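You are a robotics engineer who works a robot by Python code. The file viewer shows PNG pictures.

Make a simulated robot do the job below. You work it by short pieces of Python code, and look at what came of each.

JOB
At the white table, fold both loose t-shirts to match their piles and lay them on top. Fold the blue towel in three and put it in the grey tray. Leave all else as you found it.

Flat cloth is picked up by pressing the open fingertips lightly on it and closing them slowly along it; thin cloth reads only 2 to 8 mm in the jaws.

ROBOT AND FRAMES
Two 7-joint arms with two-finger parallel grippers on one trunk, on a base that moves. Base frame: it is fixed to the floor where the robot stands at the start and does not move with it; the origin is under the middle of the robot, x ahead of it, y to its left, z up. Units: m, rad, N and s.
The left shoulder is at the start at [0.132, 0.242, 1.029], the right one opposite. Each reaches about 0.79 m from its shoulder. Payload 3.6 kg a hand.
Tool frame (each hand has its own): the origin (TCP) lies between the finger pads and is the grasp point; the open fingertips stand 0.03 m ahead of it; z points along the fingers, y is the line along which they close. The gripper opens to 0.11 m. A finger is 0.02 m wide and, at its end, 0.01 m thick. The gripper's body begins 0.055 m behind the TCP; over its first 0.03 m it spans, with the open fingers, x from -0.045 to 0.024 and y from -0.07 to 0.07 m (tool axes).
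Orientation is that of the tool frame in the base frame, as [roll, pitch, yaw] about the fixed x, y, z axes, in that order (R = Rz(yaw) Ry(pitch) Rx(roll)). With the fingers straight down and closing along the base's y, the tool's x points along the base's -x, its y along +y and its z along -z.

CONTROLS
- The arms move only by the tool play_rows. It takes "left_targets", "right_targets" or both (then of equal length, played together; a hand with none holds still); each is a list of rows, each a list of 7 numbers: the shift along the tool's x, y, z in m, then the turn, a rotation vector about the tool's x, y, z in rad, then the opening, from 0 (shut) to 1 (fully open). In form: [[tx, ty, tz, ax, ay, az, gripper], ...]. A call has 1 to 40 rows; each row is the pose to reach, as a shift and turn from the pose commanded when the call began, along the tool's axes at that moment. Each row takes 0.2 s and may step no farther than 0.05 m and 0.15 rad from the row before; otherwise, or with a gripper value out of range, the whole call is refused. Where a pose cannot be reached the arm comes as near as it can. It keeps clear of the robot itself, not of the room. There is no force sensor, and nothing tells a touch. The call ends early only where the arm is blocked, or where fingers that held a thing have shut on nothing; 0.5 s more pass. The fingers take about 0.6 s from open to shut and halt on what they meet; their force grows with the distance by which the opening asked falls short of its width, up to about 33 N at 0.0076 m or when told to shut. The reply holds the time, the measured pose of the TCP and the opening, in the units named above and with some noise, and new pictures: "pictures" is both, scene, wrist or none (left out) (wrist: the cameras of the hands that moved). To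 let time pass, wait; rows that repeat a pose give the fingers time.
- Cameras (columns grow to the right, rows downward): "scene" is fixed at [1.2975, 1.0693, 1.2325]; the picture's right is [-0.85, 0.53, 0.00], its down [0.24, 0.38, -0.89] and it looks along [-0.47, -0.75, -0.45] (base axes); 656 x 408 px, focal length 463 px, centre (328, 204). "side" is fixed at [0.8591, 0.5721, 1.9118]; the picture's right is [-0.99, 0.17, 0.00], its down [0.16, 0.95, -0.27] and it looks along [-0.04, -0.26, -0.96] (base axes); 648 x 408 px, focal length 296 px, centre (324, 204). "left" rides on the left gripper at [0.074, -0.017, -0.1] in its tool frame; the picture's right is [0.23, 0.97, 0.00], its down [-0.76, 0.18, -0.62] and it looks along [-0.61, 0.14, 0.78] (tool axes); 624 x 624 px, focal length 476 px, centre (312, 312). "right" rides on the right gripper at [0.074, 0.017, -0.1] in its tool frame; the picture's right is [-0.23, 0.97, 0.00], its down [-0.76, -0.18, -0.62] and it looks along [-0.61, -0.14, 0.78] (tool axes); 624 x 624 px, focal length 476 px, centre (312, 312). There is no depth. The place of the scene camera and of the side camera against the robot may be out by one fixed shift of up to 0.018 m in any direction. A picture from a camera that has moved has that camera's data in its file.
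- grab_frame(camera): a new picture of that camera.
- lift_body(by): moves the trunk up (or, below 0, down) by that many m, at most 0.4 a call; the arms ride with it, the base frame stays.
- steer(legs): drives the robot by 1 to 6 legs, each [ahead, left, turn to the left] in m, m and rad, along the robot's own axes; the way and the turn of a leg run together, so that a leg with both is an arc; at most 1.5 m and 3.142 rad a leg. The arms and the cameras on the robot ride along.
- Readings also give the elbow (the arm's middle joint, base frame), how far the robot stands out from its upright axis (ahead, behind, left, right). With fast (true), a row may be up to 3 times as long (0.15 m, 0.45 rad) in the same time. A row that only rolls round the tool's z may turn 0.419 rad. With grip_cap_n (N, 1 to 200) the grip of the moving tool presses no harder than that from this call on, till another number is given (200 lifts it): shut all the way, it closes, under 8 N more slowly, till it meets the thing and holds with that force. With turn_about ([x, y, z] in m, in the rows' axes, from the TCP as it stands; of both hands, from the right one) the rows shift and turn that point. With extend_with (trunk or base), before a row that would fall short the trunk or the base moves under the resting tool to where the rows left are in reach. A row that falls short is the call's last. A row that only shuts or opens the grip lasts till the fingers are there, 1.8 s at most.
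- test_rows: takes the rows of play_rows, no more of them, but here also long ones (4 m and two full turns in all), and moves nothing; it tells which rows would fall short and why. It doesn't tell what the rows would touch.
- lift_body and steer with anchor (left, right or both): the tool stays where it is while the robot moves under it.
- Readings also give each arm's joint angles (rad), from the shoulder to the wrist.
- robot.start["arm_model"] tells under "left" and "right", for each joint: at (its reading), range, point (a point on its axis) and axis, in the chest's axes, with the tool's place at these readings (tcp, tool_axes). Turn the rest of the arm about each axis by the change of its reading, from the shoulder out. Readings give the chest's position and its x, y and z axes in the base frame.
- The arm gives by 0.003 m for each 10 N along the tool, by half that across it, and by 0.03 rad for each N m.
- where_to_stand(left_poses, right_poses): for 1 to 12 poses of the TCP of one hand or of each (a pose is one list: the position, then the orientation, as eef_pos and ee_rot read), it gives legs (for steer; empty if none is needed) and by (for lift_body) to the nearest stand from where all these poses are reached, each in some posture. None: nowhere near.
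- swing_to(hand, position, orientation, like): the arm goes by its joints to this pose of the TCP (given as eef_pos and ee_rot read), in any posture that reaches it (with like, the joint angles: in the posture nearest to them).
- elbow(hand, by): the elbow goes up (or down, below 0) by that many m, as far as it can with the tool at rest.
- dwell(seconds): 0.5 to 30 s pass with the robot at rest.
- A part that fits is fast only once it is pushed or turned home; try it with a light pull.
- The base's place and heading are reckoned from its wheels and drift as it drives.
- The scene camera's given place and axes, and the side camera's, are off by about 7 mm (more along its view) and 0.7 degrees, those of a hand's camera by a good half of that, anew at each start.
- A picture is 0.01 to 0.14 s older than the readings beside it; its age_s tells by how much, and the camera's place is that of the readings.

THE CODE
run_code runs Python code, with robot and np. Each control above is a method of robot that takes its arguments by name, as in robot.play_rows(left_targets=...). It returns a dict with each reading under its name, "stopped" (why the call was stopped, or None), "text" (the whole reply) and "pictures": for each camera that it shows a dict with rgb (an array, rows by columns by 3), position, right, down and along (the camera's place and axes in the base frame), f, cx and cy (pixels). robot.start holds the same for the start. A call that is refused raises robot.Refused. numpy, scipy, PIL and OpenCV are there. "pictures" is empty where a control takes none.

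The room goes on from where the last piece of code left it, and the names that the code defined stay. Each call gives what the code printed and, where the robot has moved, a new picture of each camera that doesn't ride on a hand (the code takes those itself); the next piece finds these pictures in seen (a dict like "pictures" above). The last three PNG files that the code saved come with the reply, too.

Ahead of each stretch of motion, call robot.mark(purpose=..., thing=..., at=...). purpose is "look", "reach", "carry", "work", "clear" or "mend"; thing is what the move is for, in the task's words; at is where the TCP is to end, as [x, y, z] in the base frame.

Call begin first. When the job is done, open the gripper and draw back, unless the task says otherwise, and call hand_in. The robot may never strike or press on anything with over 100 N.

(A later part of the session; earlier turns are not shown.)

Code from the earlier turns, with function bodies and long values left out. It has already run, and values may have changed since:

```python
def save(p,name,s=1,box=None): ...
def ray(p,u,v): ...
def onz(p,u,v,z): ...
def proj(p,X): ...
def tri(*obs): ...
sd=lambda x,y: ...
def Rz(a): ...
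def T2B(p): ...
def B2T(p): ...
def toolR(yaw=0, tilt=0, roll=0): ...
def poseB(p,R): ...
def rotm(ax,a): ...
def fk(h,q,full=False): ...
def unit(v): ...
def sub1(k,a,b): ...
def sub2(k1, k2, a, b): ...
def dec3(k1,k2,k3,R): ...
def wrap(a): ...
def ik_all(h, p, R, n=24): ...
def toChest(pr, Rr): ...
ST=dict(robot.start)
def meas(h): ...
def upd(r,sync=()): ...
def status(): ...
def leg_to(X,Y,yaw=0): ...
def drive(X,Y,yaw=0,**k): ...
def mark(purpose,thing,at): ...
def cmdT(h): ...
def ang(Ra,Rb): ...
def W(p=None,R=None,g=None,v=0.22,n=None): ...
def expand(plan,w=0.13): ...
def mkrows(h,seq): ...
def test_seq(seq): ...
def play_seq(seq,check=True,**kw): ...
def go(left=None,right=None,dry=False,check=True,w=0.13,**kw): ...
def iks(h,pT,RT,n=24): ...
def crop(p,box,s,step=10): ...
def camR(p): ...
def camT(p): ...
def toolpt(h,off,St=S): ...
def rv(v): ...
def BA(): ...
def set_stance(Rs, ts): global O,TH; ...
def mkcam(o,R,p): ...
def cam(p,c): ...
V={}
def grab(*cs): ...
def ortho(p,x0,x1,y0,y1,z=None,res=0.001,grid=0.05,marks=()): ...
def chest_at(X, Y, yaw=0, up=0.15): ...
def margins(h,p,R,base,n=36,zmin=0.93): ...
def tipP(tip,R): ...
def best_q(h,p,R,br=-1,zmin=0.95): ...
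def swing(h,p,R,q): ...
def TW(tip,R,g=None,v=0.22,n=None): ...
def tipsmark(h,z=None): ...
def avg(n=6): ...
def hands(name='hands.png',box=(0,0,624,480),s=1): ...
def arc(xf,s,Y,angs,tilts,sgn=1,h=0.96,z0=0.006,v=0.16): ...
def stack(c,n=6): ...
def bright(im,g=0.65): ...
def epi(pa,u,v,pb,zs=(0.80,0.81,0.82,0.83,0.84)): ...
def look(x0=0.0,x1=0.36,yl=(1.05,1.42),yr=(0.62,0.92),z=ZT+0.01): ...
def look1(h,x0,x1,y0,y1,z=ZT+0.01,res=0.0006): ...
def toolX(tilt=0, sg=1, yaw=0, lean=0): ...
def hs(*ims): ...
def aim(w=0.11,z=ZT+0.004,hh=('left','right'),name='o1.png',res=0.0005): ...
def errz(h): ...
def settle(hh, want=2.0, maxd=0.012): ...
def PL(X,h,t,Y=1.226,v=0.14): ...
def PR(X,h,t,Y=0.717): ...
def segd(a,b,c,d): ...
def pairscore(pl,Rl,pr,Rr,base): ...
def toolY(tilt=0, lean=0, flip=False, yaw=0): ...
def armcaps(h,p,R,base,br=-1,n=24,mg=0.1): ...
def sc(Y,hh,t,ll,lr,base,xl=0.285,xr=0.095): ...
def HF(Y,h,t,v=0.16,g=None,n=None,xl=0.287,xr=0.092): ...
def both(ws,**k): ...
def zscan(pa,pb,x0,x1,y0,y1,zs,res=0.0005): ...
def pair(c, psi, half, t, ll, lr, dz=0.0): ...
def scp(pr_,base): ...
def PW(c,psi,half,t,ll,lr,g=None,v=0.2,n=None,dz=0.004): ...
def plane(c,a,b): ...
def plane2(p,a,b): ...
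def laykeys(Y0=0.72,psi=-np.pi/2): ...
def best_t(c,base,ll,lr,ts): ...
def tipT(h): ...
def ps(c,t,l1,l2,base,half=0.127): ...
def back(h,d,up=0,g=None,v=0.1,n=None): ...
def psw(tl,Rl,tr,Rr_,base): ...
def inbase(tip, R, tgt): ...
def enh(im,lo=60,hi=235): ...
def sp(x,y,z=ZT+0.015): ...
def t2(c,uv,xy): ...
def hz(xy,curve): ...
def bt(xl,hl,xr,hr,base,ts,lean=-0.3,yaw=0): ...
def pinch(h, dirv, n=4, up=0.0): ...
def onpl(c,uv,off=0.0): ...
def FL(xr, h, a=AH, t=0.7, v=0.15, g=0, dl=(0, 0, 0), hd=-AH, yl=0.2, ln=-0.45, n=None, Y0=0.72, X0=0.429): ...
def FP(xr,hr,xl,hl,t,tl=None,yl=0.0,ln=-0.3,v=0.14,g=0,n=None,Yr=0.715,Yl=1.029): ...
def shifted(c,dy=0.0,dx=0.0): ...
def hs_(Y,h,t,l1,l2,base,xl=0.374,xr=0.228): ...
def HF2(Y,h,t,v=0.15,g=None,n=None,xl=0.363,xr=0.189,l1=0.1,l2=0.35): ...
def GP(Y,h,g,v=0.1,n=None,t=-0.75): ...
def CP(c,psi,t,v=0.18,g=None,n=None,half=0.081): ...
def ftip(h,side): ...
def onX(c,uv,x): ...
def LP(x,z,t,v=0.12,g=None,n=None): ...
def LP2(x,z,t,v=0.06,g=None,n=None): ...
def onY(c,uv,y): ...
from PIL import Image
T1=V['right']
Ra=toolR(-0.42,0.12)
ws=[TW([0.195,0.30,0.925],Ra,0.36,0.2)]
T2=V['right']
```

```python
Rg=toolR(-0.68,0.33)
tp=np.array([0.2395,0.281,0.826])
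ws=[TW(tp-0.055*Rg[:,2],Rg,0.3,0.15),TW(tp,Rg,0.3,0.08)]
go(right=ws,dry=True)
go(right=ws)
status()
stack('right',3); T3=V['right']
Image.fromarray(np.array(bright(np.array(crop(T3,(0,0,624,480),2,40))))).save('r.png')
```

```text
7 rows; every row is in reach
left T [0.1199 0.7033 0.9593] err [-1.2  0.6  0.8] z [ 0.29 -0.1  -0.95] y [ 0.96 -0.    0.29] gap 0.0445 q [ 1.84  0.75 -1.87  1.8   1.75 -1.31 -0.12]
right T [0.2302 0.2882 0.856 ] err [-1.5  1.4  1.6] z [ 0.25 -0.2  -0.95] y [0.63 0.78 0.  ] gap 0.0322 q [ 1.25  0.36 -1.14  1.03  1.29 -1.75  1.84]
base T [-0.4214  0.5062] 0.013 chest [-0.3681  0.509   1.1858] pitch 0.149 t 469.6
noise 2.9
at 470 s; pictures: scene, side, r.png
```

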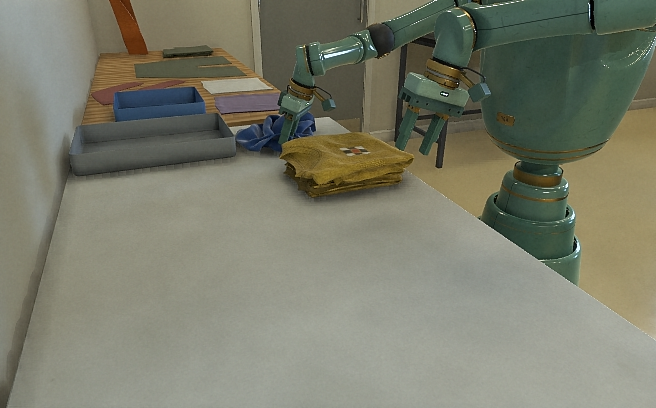

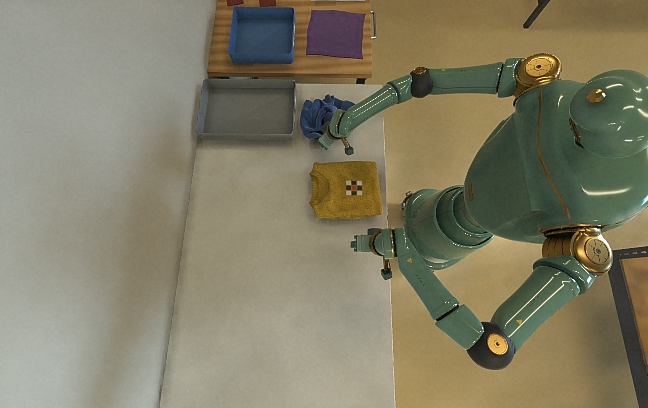

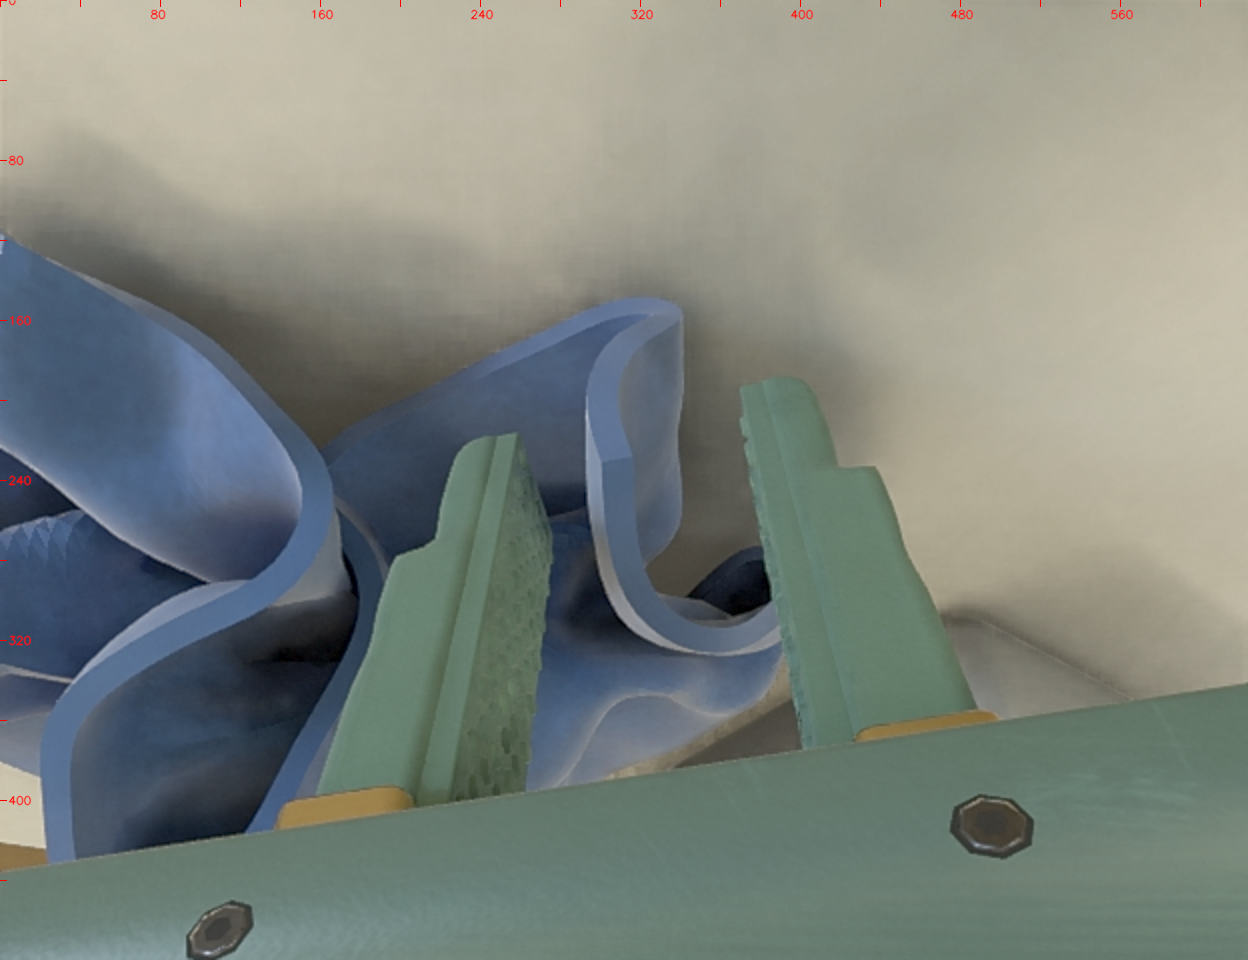

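```python
p,res=tri((T1,311,115),(T2,336,178),(T3,308,229))
pt_,Rt_=cmdT('right')[:2]
print(p,res, 'tool frame', np.round(Rg.T@(p-(tipT('right')-0.03*Rg[:,2])),4))
print(np.round(Rg.T@(np.array([0.240,0.277,0.855])-(tipT('right')-0.03*Rg[:,2])),4))
```

```text
[0.2243 0.292  0.8408] [0.0008, 0.0006, 0.0003] tool frame [ 0.0129 -0.001   0.01  ]
[-0.0121 -0.0028  0.0035]
at 470 s; pictures: none, as the robot has not moved
```

```python
go(right=[W(g=0.0,n=4)])
print('gap',ST['right_finger_gap'] if 'right_finger_gap' in ST else ST)
mark('carry','blue towel',[0.17,0.22,1.23])
ws=[TW([0.228,0.268,0.90],toolR(-0.6,0.3),0.0,0.15),TW([0.20,0.225,1.05],toolR(0.2,0.3),0.0,0.2),TW([0.18,0.21,1.20],toolX(0.45,1,-0.6,0),0.0,0.2)]
go(right=ws,dry=True)
go(right=ws)
status()
```

```text
gap 0.003
17 rows; every row is in reach
left T [0.1196 0.7028 0.9592] err [-1.6  0.1  0.7] z [ 0.29 -0.1  -0.95] y [ 0.96 -0.    0.29] gap 0.0445 q [ 1.84  0.75 -1.87  1.8   1.75 -1.31 -0.12]
right T [0.1677 0.2187 1.2283] err [-1.3  1.6  1.3] z [ 0.36 -0.25 -0.9 ] y [-0.74  0.51 -0.43] gap 0.0029 q [ 1.99  0.66 -1.27  1.41  2.26 -2.55  0.67]
base T [-0.4214  0.5062] 0.013 chest [-0.3678  0.5087  1.1855] pitch 0.15 t 475.0
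at 475 s; pictures: scene, side
```

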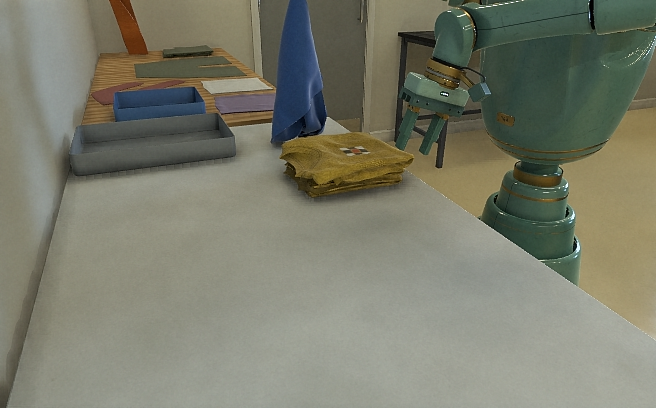

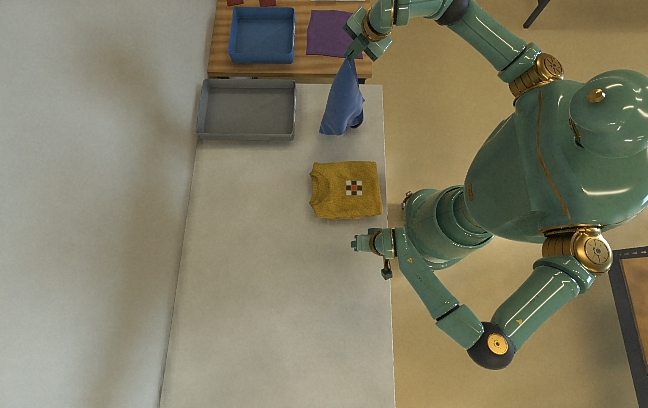

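```python
stack('scene',5); stack('side',5); stack('right',3); stack('left',3)
a=np.array(bright(np.array(crop(V['scene'],(250,0,350,160),6))))
b=np.array(bright(np.array(crop(V['side'],(300,30,400,150),8))))
Image.fromarray(np.hstack([a,b])).save('c.png')
hands(box=(0,0,624,624))
```

```text
noise 1.91
noise 2.12
noise 2.86
noise 2.32
at 478 s; pictures: c.png, hands.png
```

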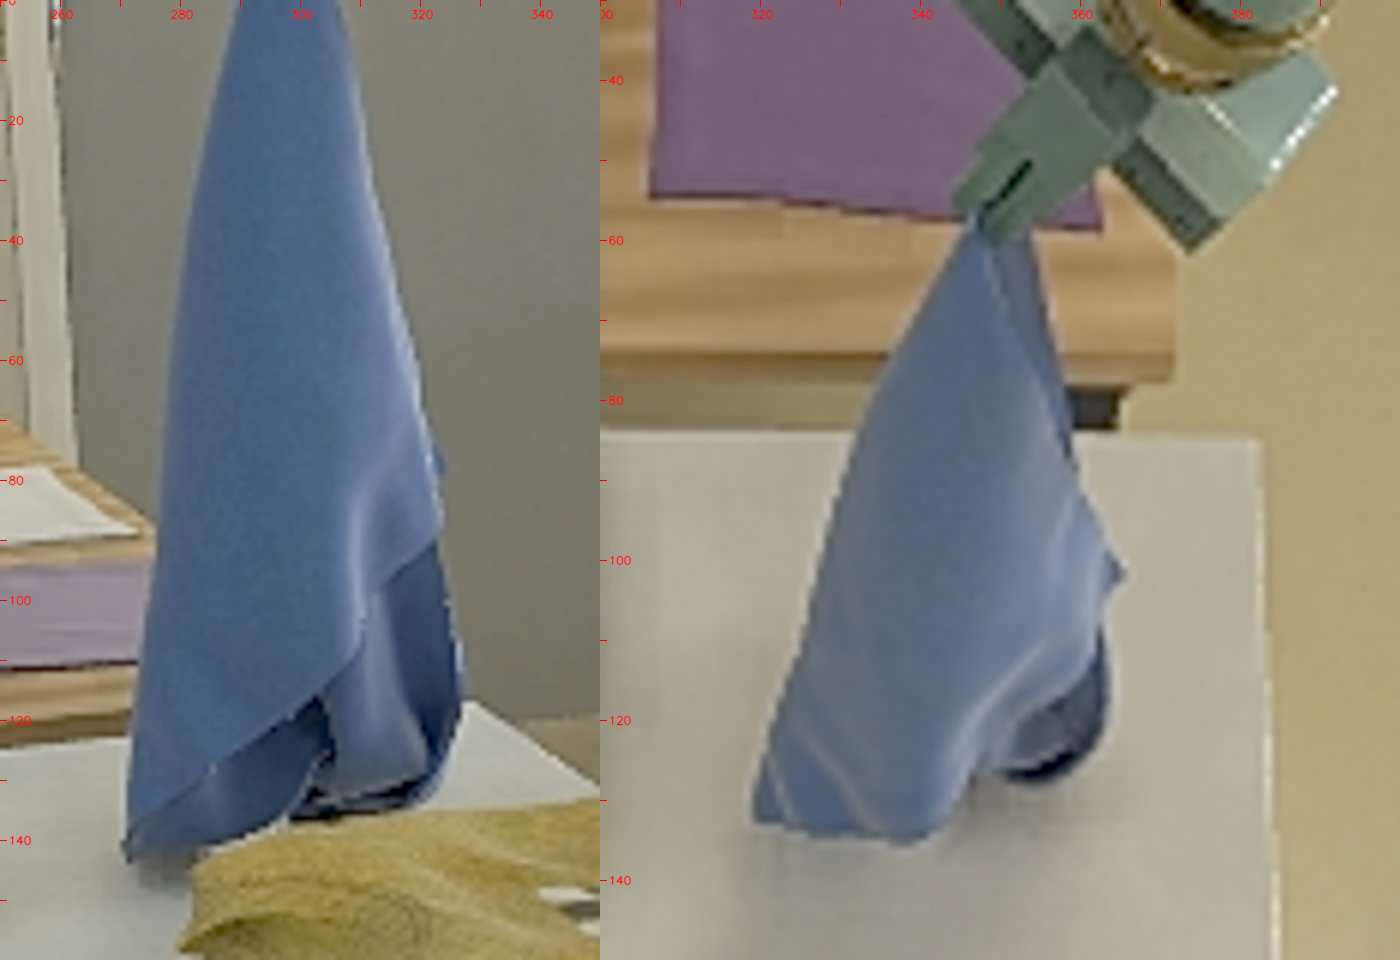

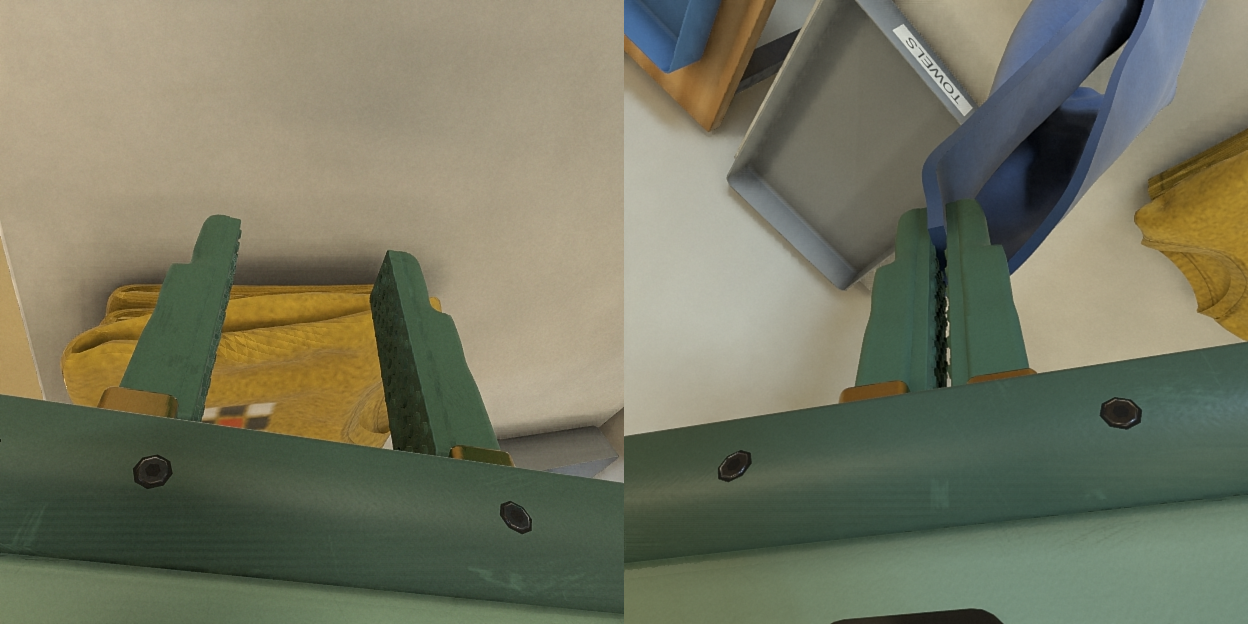

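```python
c2,res=tri((V['scene'],324,77.5),(V['side'],365.5,102)); print(c2,res, np.linalg.norm(c2-tipT('right')))
c3,res=tri((V['scene'],271,143),(V['side'],319.5,132.5)); print(c3,res, np.linalg.norm(c3-tipT('right')))
print(tipT('right'))
print(ST['stands out'] if 'stands out' in ST else list(ST.keys()))
```

```text
[0.0995 0.1979 0.97  ] [0.0006, 0.0006] 0.2439444301367173
[0.2666 0.2331 0.8137] [0.0006, 0.0006] 0.39657179127796377
[0.18 0.21 1.2 ]
[0.62, 0.31, 0.51, 0.49]
at 478 s; pictures: none, as the robot has not moved
```

```python
Rr1=toolR(0.15,0.45)
Rl1=toolR(-0.55,1.35)
ws=[(TW([0.03,0.62,0.99],toolR(-0.9,0.8),0.35,0.2),TW([0.14,0.215,1.24],toolR(0.55,0.45),0.0,0.15)),
    (TW([0.02,0.50,1.02],Rl1,0.35,0.2),TW([0.10,0.22,1.27],Rr1,0.0,0.15))]
both(ws,dry=True)
print(psw(np.array([0.02,0.50,1.02]),Rl1,np.array([0.10,0.22,1.27]),Rr1,(-0.421,0.506,0.013,0.15)))
print(psw(np.array([0.08,0.40,1.03]),toolR(-0.3,1.5),np.array([0.10,0.35,1.27]),Rr1,(-0.421,0.506,0.013,0.15)))
```

```text
13 rows; every row is in reach
[-1]
[0.049 0.212 0.049 0.174 0.489 0.362]
at 478 s; pictures: scene, side
```

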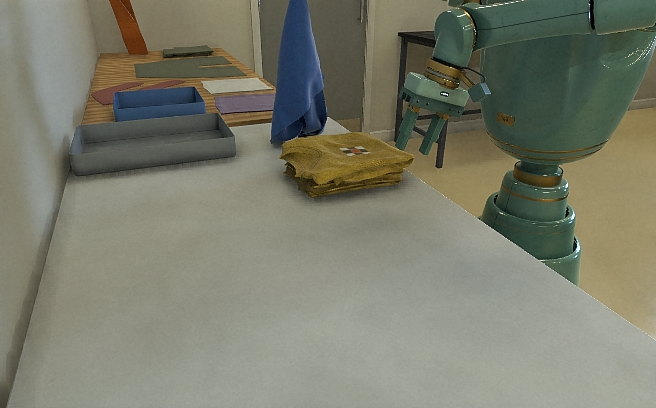

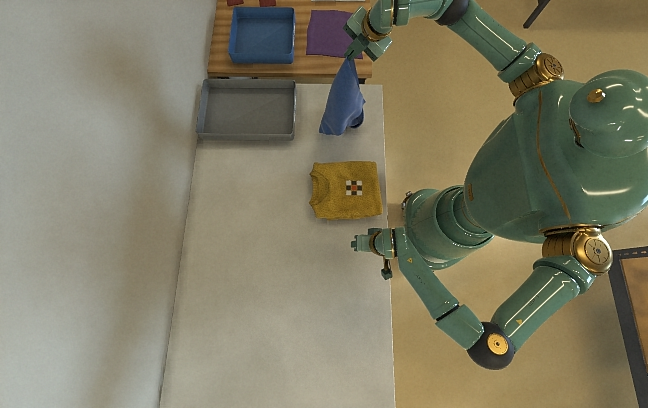

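```python
mark('carry','blue towel',[-0.13,0.72,1.30])
ws=[(TW([0.05,0.66,0.99],toolR(-0.8,0.9),0.35,0.15),TW([0.10,0.22,1.27],Rr1,0.0,0.15))]
both(ws)
drive(-0.655,0.56,0.0)
status()
```

```text
left T [-0.1995  0.7238  1.009 ] err [0. 0. 0.] z [ 0.54 -0.57 -0.62] y [0.73 0.69 0.  ] gap 0.0385 q [ 1.61  1.2  -1.66  2.35  1.13 -0.75  0.8 ]
right T [-0.1543  0.2651  1.2989] err [0. 0. 0.] z [ 0.43  0.06 -0.9 ] y [-0.14  0.99  0.  ] gap 0.0029 q [ 2.32  0.91 -1.44  1.62  2.52 -2.22  1.41]
base T [-0.6529  0.5611] -0.004 chest [-0.6022  0.5615  1.1851] pitch 0.149 t 483.6
at 484 s; pictures: scene, side
```

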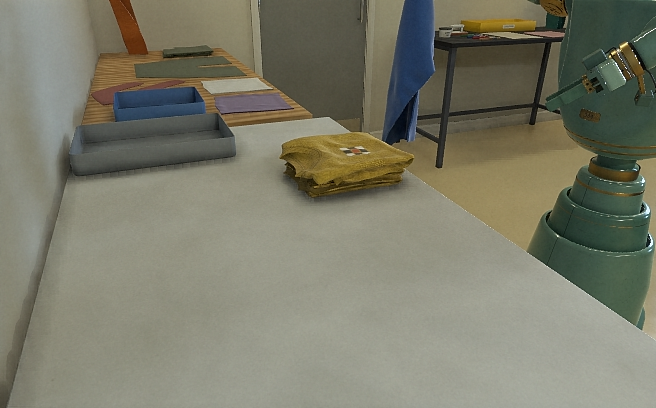

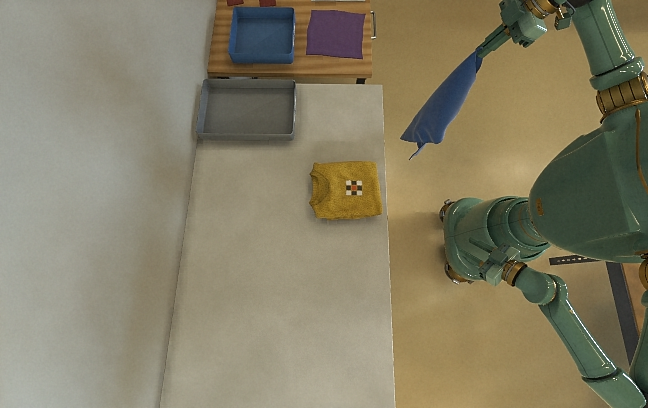

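```python
drive(-0.655,0.90,0.0)
go(right=[TW([-0.125,0.78,1.27],toolR(0.0,0.45),0.0,0.15)])
status()
for z in (0.75,1.03,1.25): print(np.round(proj(V['scene'],np.array([-0.125,0.78,z]))), np.round(proj(V['side'],np.array([-0.125,0.78,z]))))
```

```text
left T [-0.2031  1.0662  1.0086] err [ 0.  -0.2  0. ] z [ 0.54 -0.56 -0.62] y [0.72 0.69 0.  ] gap 0.0385 q [ 1.61  1.2  -1.66  2.35  1.13 -0.75  0.8 ]
right T [-0.138   0.7798  1.2971] err [-0.  -0.2  0.1] z [ 0.44 -0.   -0.9 ] y [-0.  1. -0.] gap 0.0029 q [ 2.38  0.47 -1.56  1.51  2.45 -2.08  1.76]
base T [-0.6562  0.8999] 0.002 chest [-0.6046  0.9014  1.185 ] pitch 0.15 t 493.3
[529. 229.] [422. 273.]
[559.  94.] [453. 269.]
[590. -44.] [496. 264.]
at 494 s; pictures: scene, side
```

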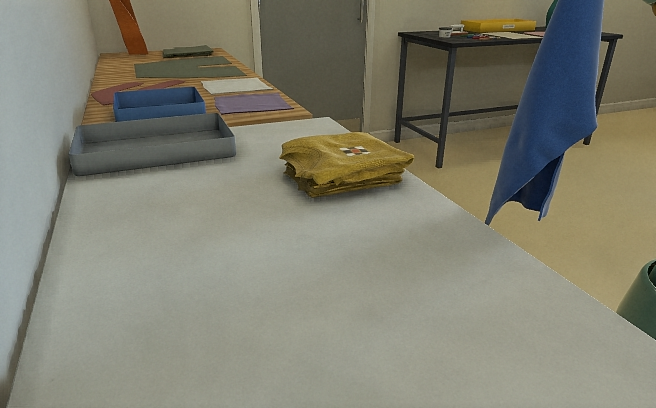

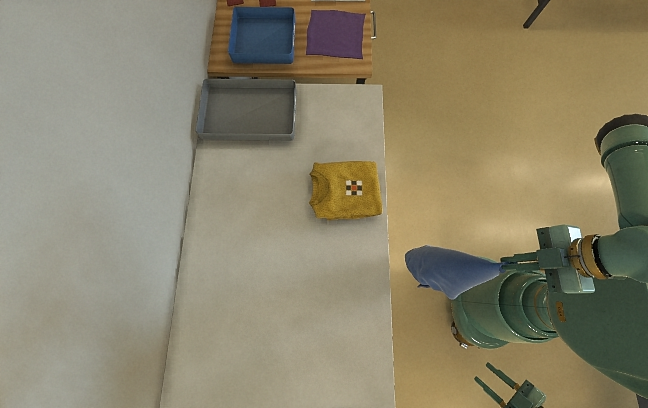

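```python
stack('scene',5); stack('side',5); stack('right',3); stack('left',3)
a=np.array(bright(np.array(crop(V['scene'],(470,0,630,240),4))))
b=np.array(bright(np.array(crop(V['side'],(395,215,515,335),8))))
Image.fromarray(np.hstack([a,b])).save('c.png')
hands(box=(0,0,624,624))
```

```text
noise 6.22
noise 3.01
noise 1.62
noise 6.55
at 502 s; pictures: c.png, hands.png
```

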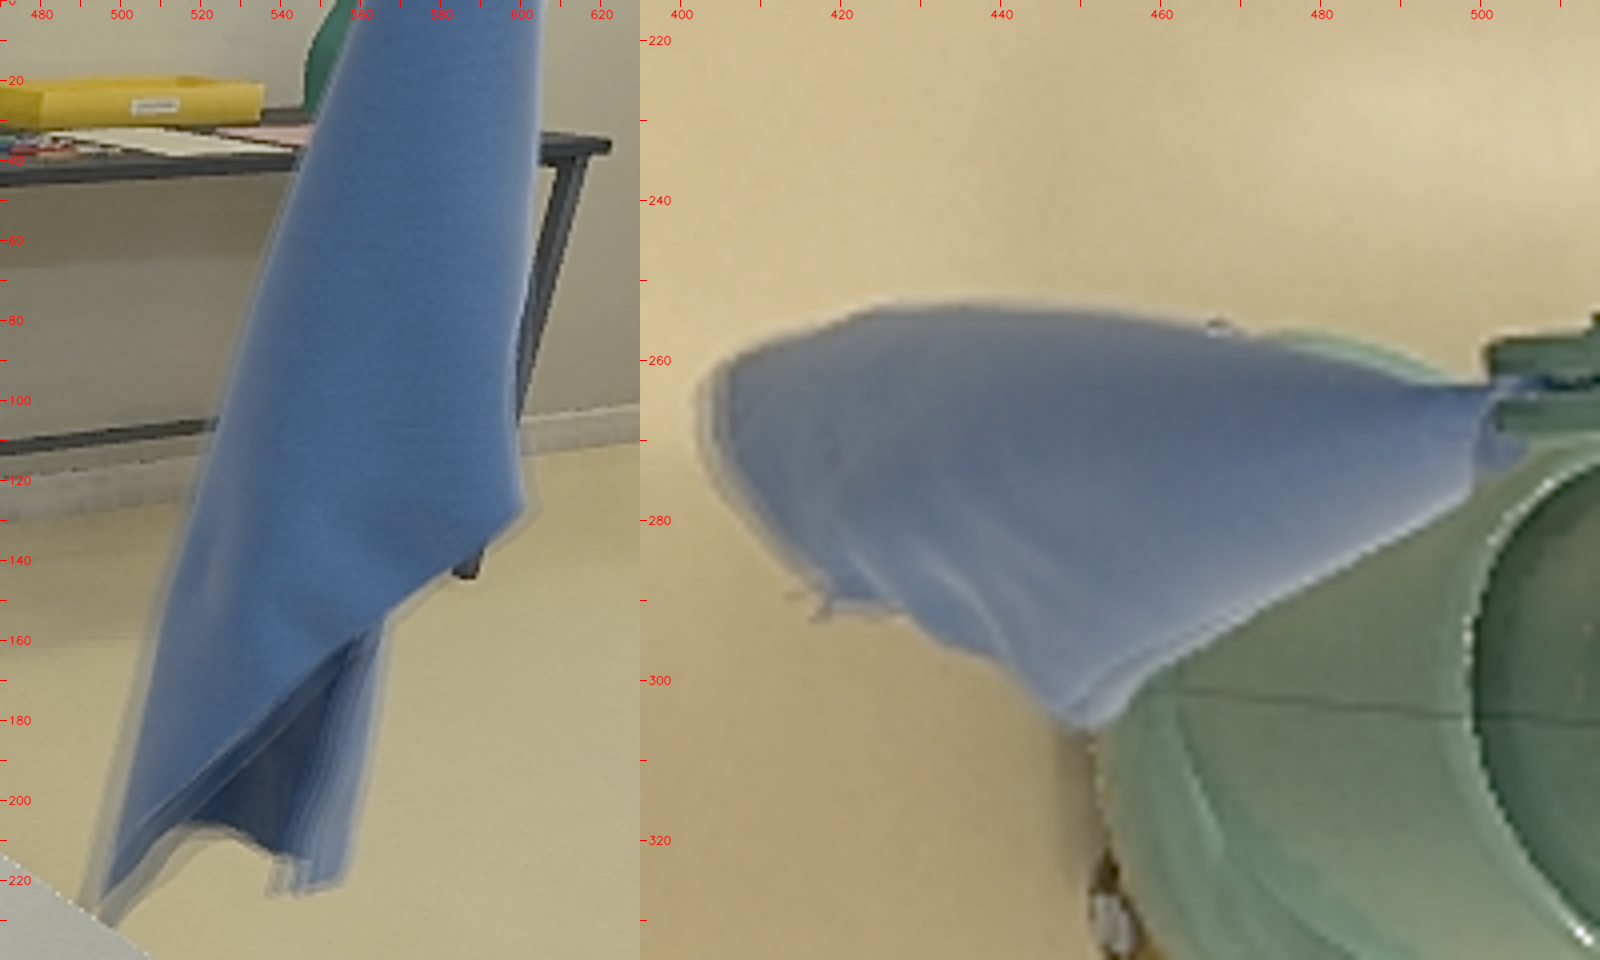

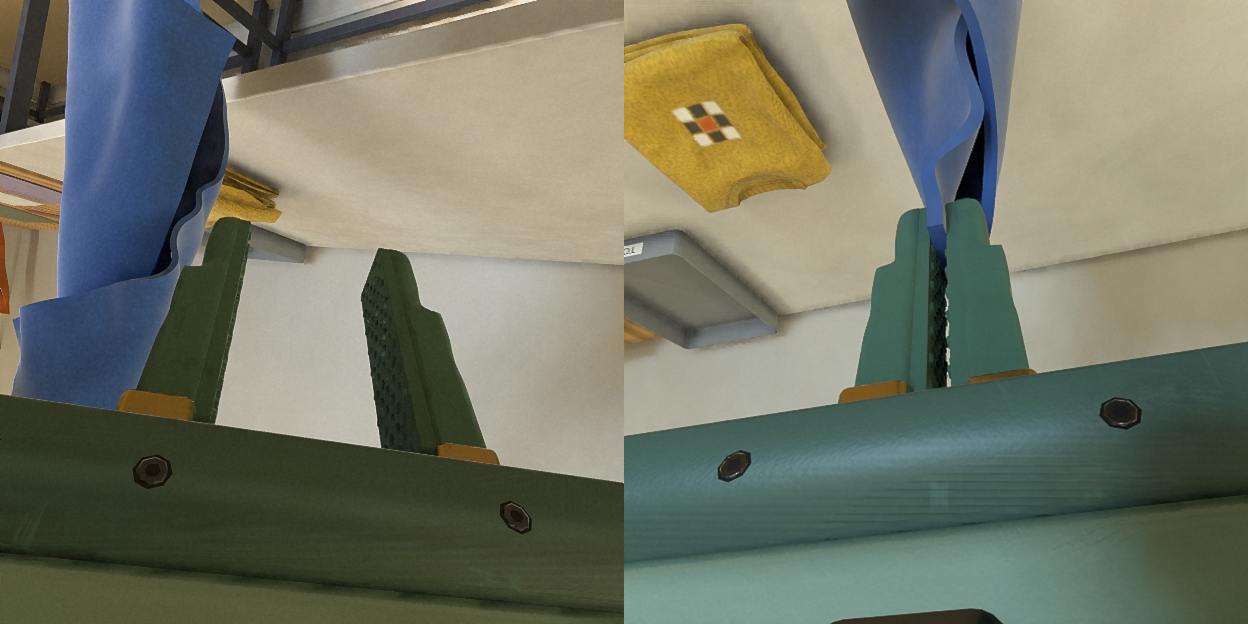

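```python
am=robot.start['arm_model']['right']
print({k:(v if k!='joints' else None) for k,v in am.items()} if isinstance(am,dict) and 'joints' not in am else [j['range'] for j in am['joints']])
for tp,R,nm in (([-0.13,0.84,1.27],toolX(0.25,-1,0.2,0),'-1.37'),([-0.13,0.84,1.27],toolX(0.3,-1,0.35,0),'-1.22'),([-0.13,0.90,1.25],toolX(0.25,-1,0.1,0),'y.9 -1.47'),([-0.13,0.84,1.22],toolX(0.25,-1,0.0,0),'-1.57'),([-0.13,0.80,1.22],toolX(0.25,-1,0.0,0.2),'-1.57 lean')):
    print(nm,np.round(R[:,2],2),np.round((R[:,2]-R[:,0])/2**.5,2)); go(right=[TW(tp,R,0.0,0.1)],dry=True)
```

```text
{'at': [2.37627, 0.98838, -1.46067, 2.11586, -1.94325, 2.36335, -2.81103], 'range': [[-1.15192, 2.96706], [-0.40143, 2.56563], [-2.56563, 2.56563], [0.03491, 2.51327], [-2.86234, 2.86234], [-2.86234, 2.86234], [-3.00197, 3.00197]], 'point': [[0.0193, -0.1736, 0.0001], [0.0193, -0.2416, 0.0001], [0.0549, -0.3198, 0.0373], [0.1525, -0.4862, 0.1437], [0.1904, -0.4158, 0.198], [0.2347, -0.2394, 0.2707], [0.252, -0.2396, 0.2185]], 'axis': [[0.0, -1.0, 0.0001], [0.7216, -0.0001, -0.6923], [0.3808, -0.8351, 0.397], [-0.7808, -0.0603, 0.6219], [0.2262, 0.9005, 0.3714], [-0.1105, 0.8168, -0.5663], [0.3152, -0.003, -0.949]], 'slides': [False, False, False, False, False, False, False], 'tcp': [0.2945, -0.24, 0.0904], 'tool_axes': [[-0.949, -0.0028, -0.3152], [-0.0017, 1.0, -0.0037], [0.3152, -0.003, -0.949]]}
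-1.37 [ 0.24  0.05 -0.97] [ 0.31 -0.66 -0.69]
11 rows; every row is in reach
-1.22 [ 0.28  0.1  -0.96] [ 0.44 -0.59 -0.68]
10 rows; every row is in reach
y.9 -1.47 [ 0.25  0.02 -0.97] [ 0.24 -0.69 -0.69]
12 rows; every row is in reach
-1.57 [ 0.25  0.   -0.97] [ 0.17 -0.71 -0.69]
13 rows; every row is in reach
-1.57 lean [ 0.24 -0.2  -0.95] [ 0.14 -0.83 -0.54]
13 rows; every row is in reach
at 502 s; pictures: scene, side
```

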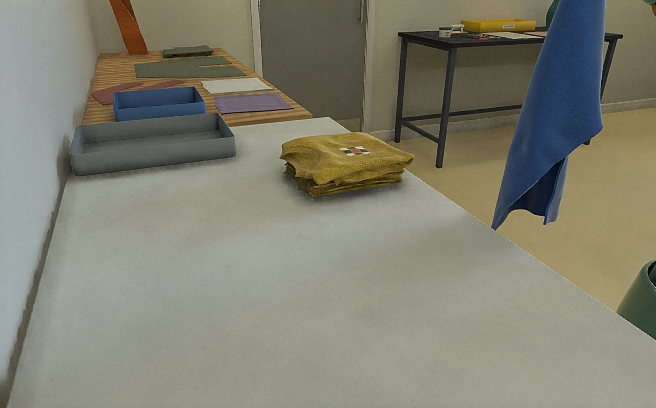

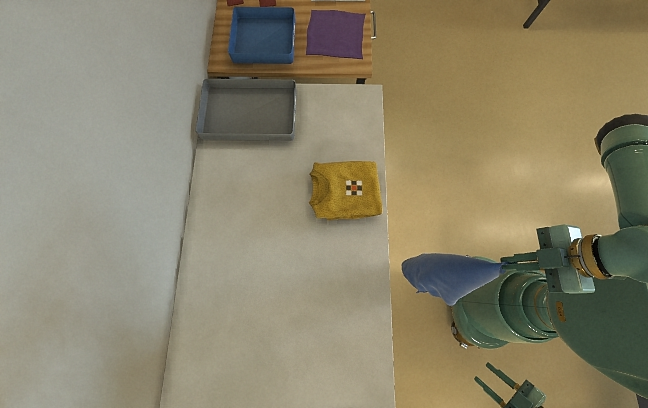

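```python
for (rt,Rr_,nm) in (([-0.11,0.88,1.27],toolX(0.2,-1,-0.05,0),'A'),([-0.11,0.88,1.27],toolX(0.2,-1,-0.25,0),'B'),([-0.11,0.92,1.25],toolX(0.2,-1,-0.05,0),'C')):
    for a in (0.3,0.6):
        Rl_=toolR(a,1.5); c=np.array(rt)+[-0.01,0.06,-0.25]
        print(nm,a,end=' ')
        both([(TW(c-0.07*Rl_[:,2]+[0,0.04,0],Rl_,0.35,0.15),TW(rt,Rr_,0.0,0.1)),(TW(c,Rl_,0.35,0.15),TW(rt,Rr_,0.0,0.1))],dry=True)
```

```text
A 0.3 16 rows; right hand would fall short: row 13, 14, 15, 16 (row 13: joint 5, 7 at its end (1 is at the shoulder); short by 0.01 m and 0.157 rad; another posture of the arm reaches the last pose; with extend_with the robot looks for a place from which the rows are in reach)
A 0.6 15 rows; right hand would fall short: row 13, 14, 15 (row 13: joint 5, 7 at its end (1 is at the shoulder); short by 0.01 m and 0.157 rad; another posture of the arm reaches the last pose; with extend_with the robot looks for a place from which the rows are in reach)
B 0.3 18 rows; right hand would fall short: row 13, 14, 15, 16, 17, 18 (row 13: joint 5, 7 at its end (1 is at the shoulder); short by 0.007 m and 0.105 rad; another posture of the arm reaches the last pose; with extend_with the robot looks for a place from which the rows are in reach)
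B 0.6 17 rows; right hand would fall short: row 13, 14, 15, 16, 17 (row 13: joint 5, 7 at its end (1 is at the shoulder); short by 0.007 m and 0.105 rad; another posture of the arm reaches the last pose; with extend_with the robot looks for a place from which the rows are in reach)
C 0.3 16 rows; left hand would fall short: row 5, 6 (row 5: joint 4 at its end (1 is at the shoulder); short by 0.003 m and 0.052 rad; another posture of the arm reaches the last pose; with extend_with the robot looks for a place from which the rows are in reach)
right hand would fall short: row 12, 13, 14, 15, 16 (row 12: joint 5, 7 at its end (1 is at the shoulder); short by 0.003 m and 0.035 rad; another posture of the arm reaches the last pose; with extend_with the robot looks for a place from which the rows are in reach)
C 0.6 15 rows; right hand would fall short: row 12, 13, 14, 15 (row 12: joint 5, 7 at its end (1 is at the shoulder); short by 0.003 m and 0.035 rad; another posture of the arm reaches the last pose; with extend_with the robot looks for a place from which the rows are in reach)
at 502 s; pictures: scene, side
```

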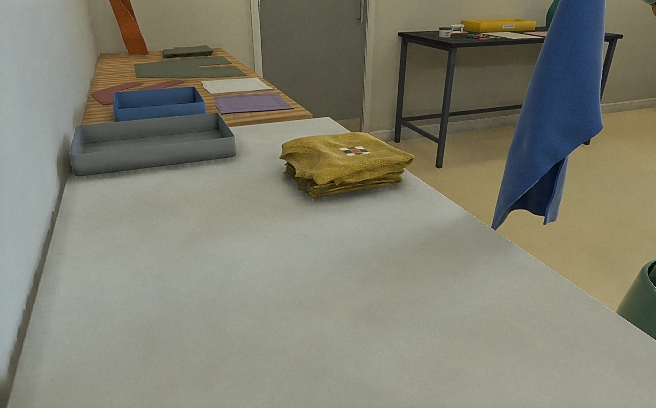

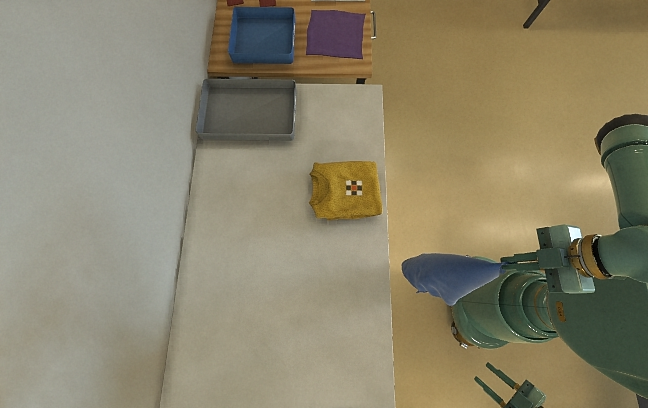

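```python
for (rt,Rr_,nm) in (([-0.11,0.83,1.25],toolX(0.15,-1,0.06,0),'A'),([-0.11,0.85,1.25],toolX(0.15,-1,0.12,0),'B')):
    for a in (0.3,0.6,0.9):
        Rl_=toolR(a,1.4); c=np.array(rt)+[-0.02,0.06,-0.25]
        print(nm,a,end=' ')
        both([(TW(c-0.05*Rl_[:,2]+[0,0.04,0],Rl_,0.35,0.15),TW(rt,Rr_,0.0,0.1)),(TW(c,Rl_,0.35,0.15),TW(rt,Rr_,0.0,0.1))],dry=True)
```

```text
A 0.3 14 rows; every row is in reach
A 0.6 14 rows; every row is in reach
A 0.9 16 rows; left hand would fall short: row 13, 14, 15, 16 (row 13: the arm would meet the robot's body; short by 0.009 m and 0.087 rad; no clear posture reaches the last pose from here; it does with the base -0.071 m ahead and -0.071 to the left; it does with the tool turned by [-0.035, -0.035, -0.262] rad about the base axes; with extend_with the robot looks for a place from which the rows are in reach)
B 0.3 14 rows; every row is in reach
B 0.6 14 rows; every row is in reach
B 0.9 16 rows; left hand would fall short: row 13, 14, 15, 16 (row 13: the arm would meet the robot's body; short by 0.003 m and 0.035 rad; no clear posture reaches the last pose from here; it does with the base -0.071 m ahead and -0.071 to the left; it does with the tool turned by [-0.035, -0.035, -0.262] rad about the base axes; with extend_with the robot looks for a place from which the rows are in reach)
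at 502 s; pictures: scene, side
```

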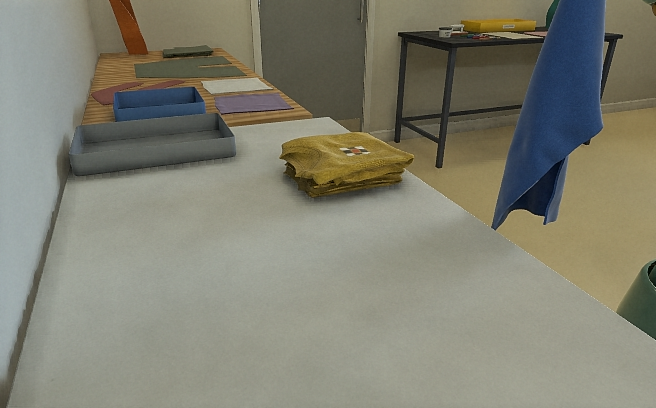

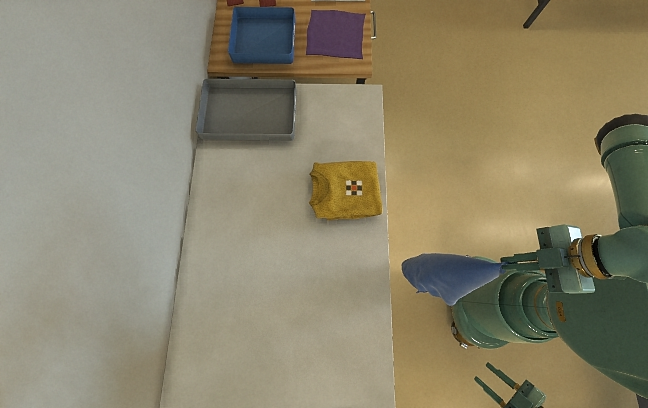

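```python
RrH=toolX(0.15,-1,0.06,0); rtH=np.array([-0.11,0.835,1.25])
Rl_=toolR(0.15,1.4)
ws=[(TW([-0.195,0.965,1.0],Rl_,0.42,0.12,n=18),TW(rtH,RrH,0.0,0.1,n=18))]
both(ws,dry=True)
mark('reach','blue towel',[-0.15,0.89,1.0])
both(ws)
status()
```

```text
18 rows; left hand would fall short: row 18 (row 18: the arm would meet the robot's body; short by 0.004 m and 0.035 rad; the last pose is in reach with the trunk moved by 0.05 m; with extend_with the robot looks for a place from which the rows are in reach)
NOT PLAYED: left hand would fall short: row 18 (row 18: the arm would meet the robot's body; short by 0.004 m and 0.035 rad; the last pose is in reach with the trunk moved by 0.05 m; with extend_with the robot looks for a place from which the rows are in reach)
left T [-0.2031  1.0662  1.0086] err [ 0.  -0.2  0. ] z [ 0.54 -0.56 -0.62] y [0.72 0.69 0.  ] gap 0.0385 q [ 1.61  1.2  -1.66  2.35  1.13 -0.75  0.8 ]
right T [-0.138   0.7798  1.2971] err [-0.  -0.2  0.1] z [ 0.44 -0.   -0.9 ] y [-0.  1. -0.] gap 0.0029 q [ 2.38  0.47 -1.56  1.51  2.45 -2.08  1.76]
base T [-0.6562  0.8999] 0.002 chest [-0.6046  0.9014  1.185 ] pitch 0.15 t 493.3
at 502 s; pictures: scene, side
```

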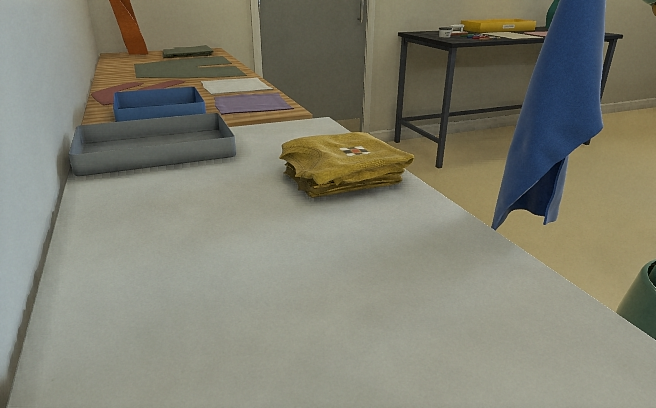

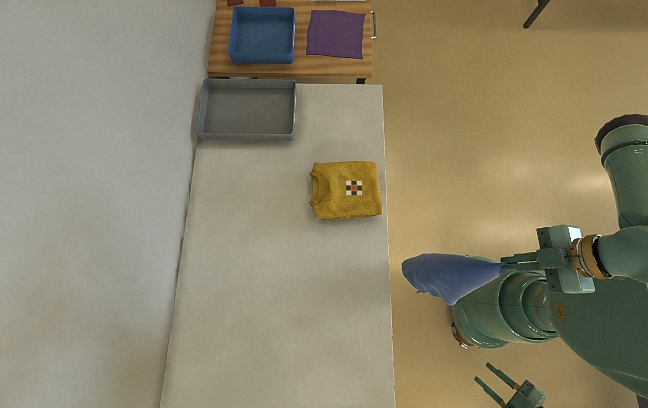

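```python
def snap(cs=('scene','side','left','right')):
    for c in cs: stack(c,1) if False else V.__setitem__(c,avg1(c))
import io,contextlib
def st(c,n=2):
    with contextlib.redirect_stdout(io.StringIO()): stack(c,n)
for c in ('scene','side','left','right'): st(c,2)
a=np.array(bright(np.array(crop(V['scene'],(490,20,650,260),4))))
b=np.array(bright(np.array(crop(V['side'],(395,235,515,355),8))))
Image.fromarray(np.hstack([a,b])).save('c.png')
hands(box=(0,0,624,624))
```

```text
at 502 s; pictures: c.png, hands.png
```

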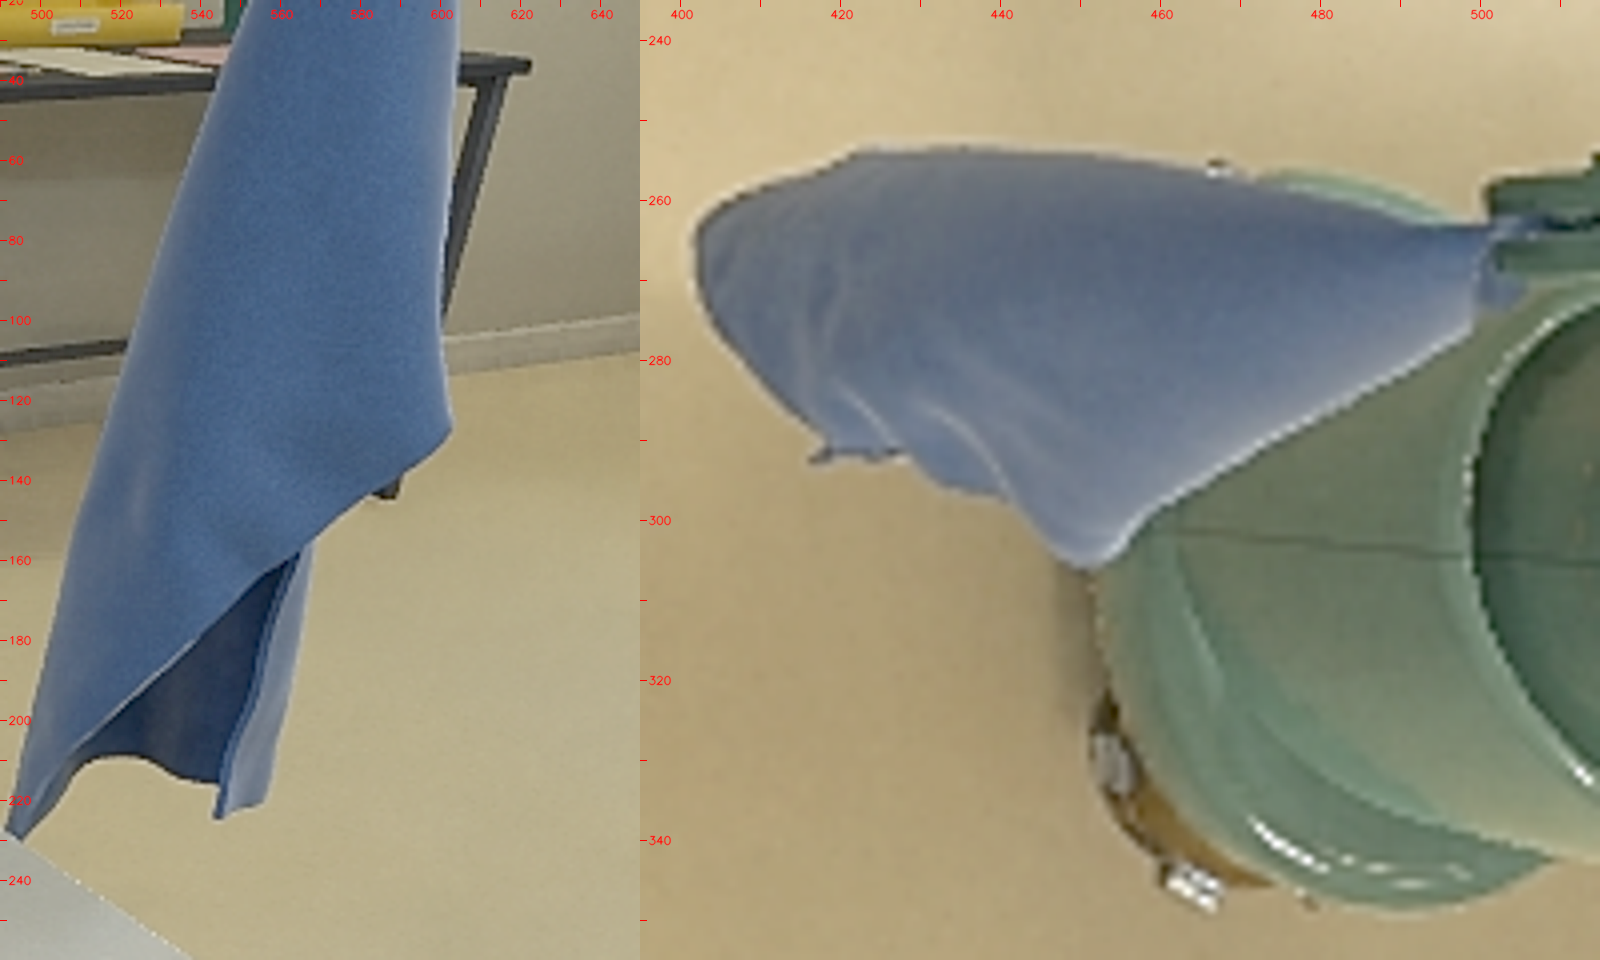

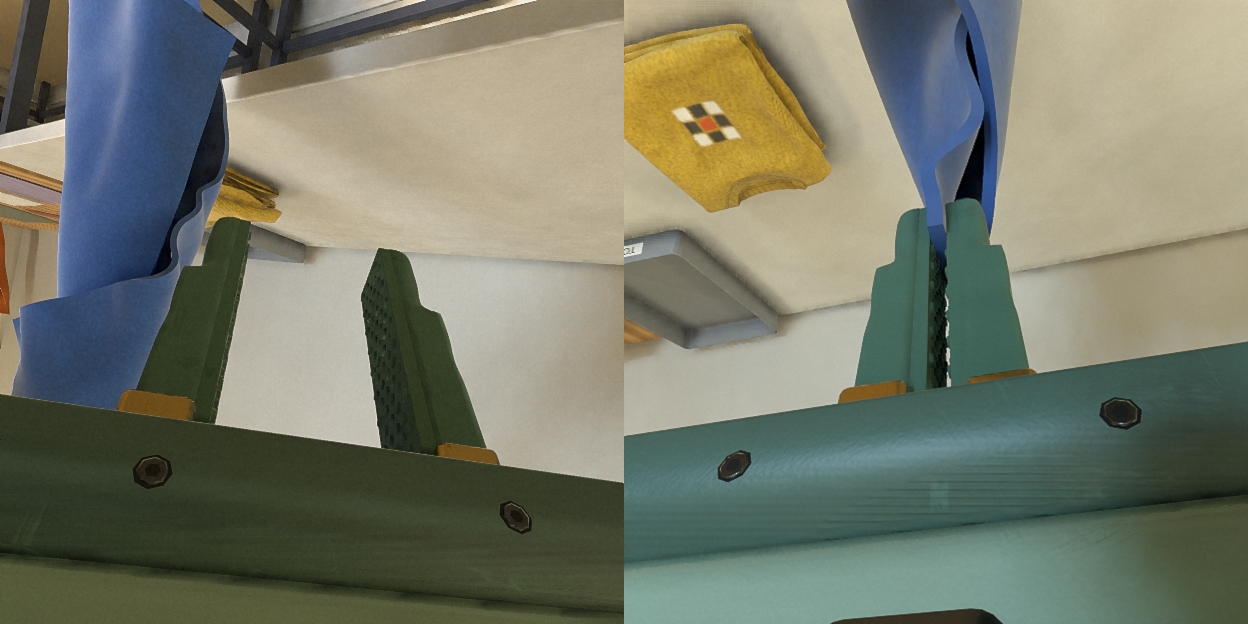

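```python
rtH=np.array([-0.095,0.835,1.25])
Rl_=toolR(0.1,1.4)
ws=[(TW([-0.165,0.975,1.0],Rl_,0.42,0.12,n=18),TW(rtH,RrH,0.0,0.1,n=18))]
both(ws)
status()
```

```text
left T [-0.194   0.9719  1.0057] err [ 0.3 -0.2  0.6] z [ 0.98  0.1  -0.17] y [-0.1  1.  -0. ] gap 0.0445 q [ 0.95  0.39 -1.42  2.24  0.28 -2.31  2.17]
right T [-0.0986  0.8349  1.2785] err [ 0.9  0.  -1.2] z [ 0.15  0.01 -0.99] y [0.99 0.06 0.15] gap 0.0029 q [ 2.42  0.11 -1.89  0.91  2.88 -2.11  3.  ]
base T [-0.6563  0.9   ] 0.002 chest [-0.6045  0.9019  1.1849] pitch 0.15 t 506.7
at 507 s; pictures: scene, side
```

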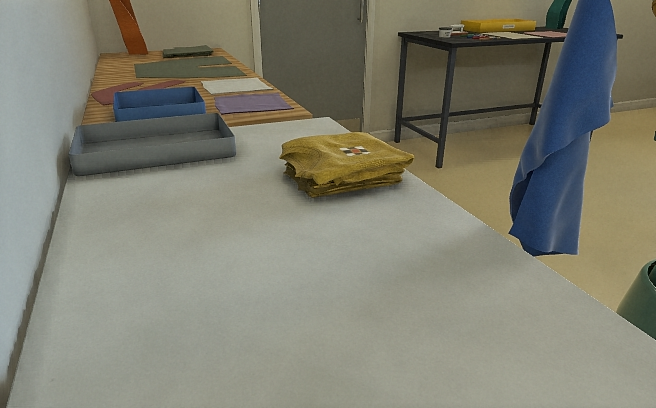

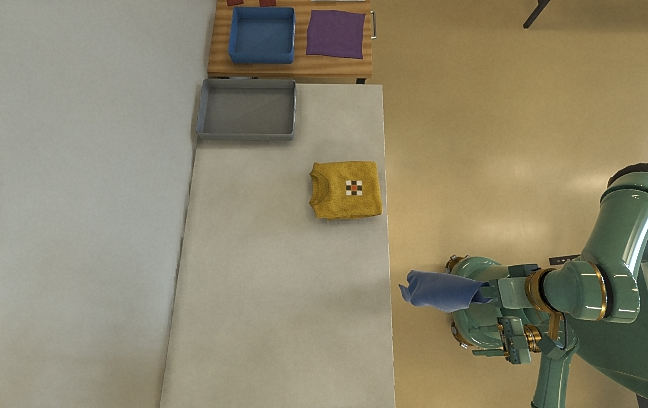

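```python
for c in ('scene','side','left','right'): st(c,2)
a=np.array(bright(np.array(crop(V['scene'],(490,20,650,260),4))))
b=np.array(bright(np.array(crop(V['side'],(395,245,515,365),8))))
Image.fromarray(np.hstack([a,b])).save('c.png')
hands(box=(0,0,624,624))
```

```text
at 510 s; pictures: c.png, hands.png
```

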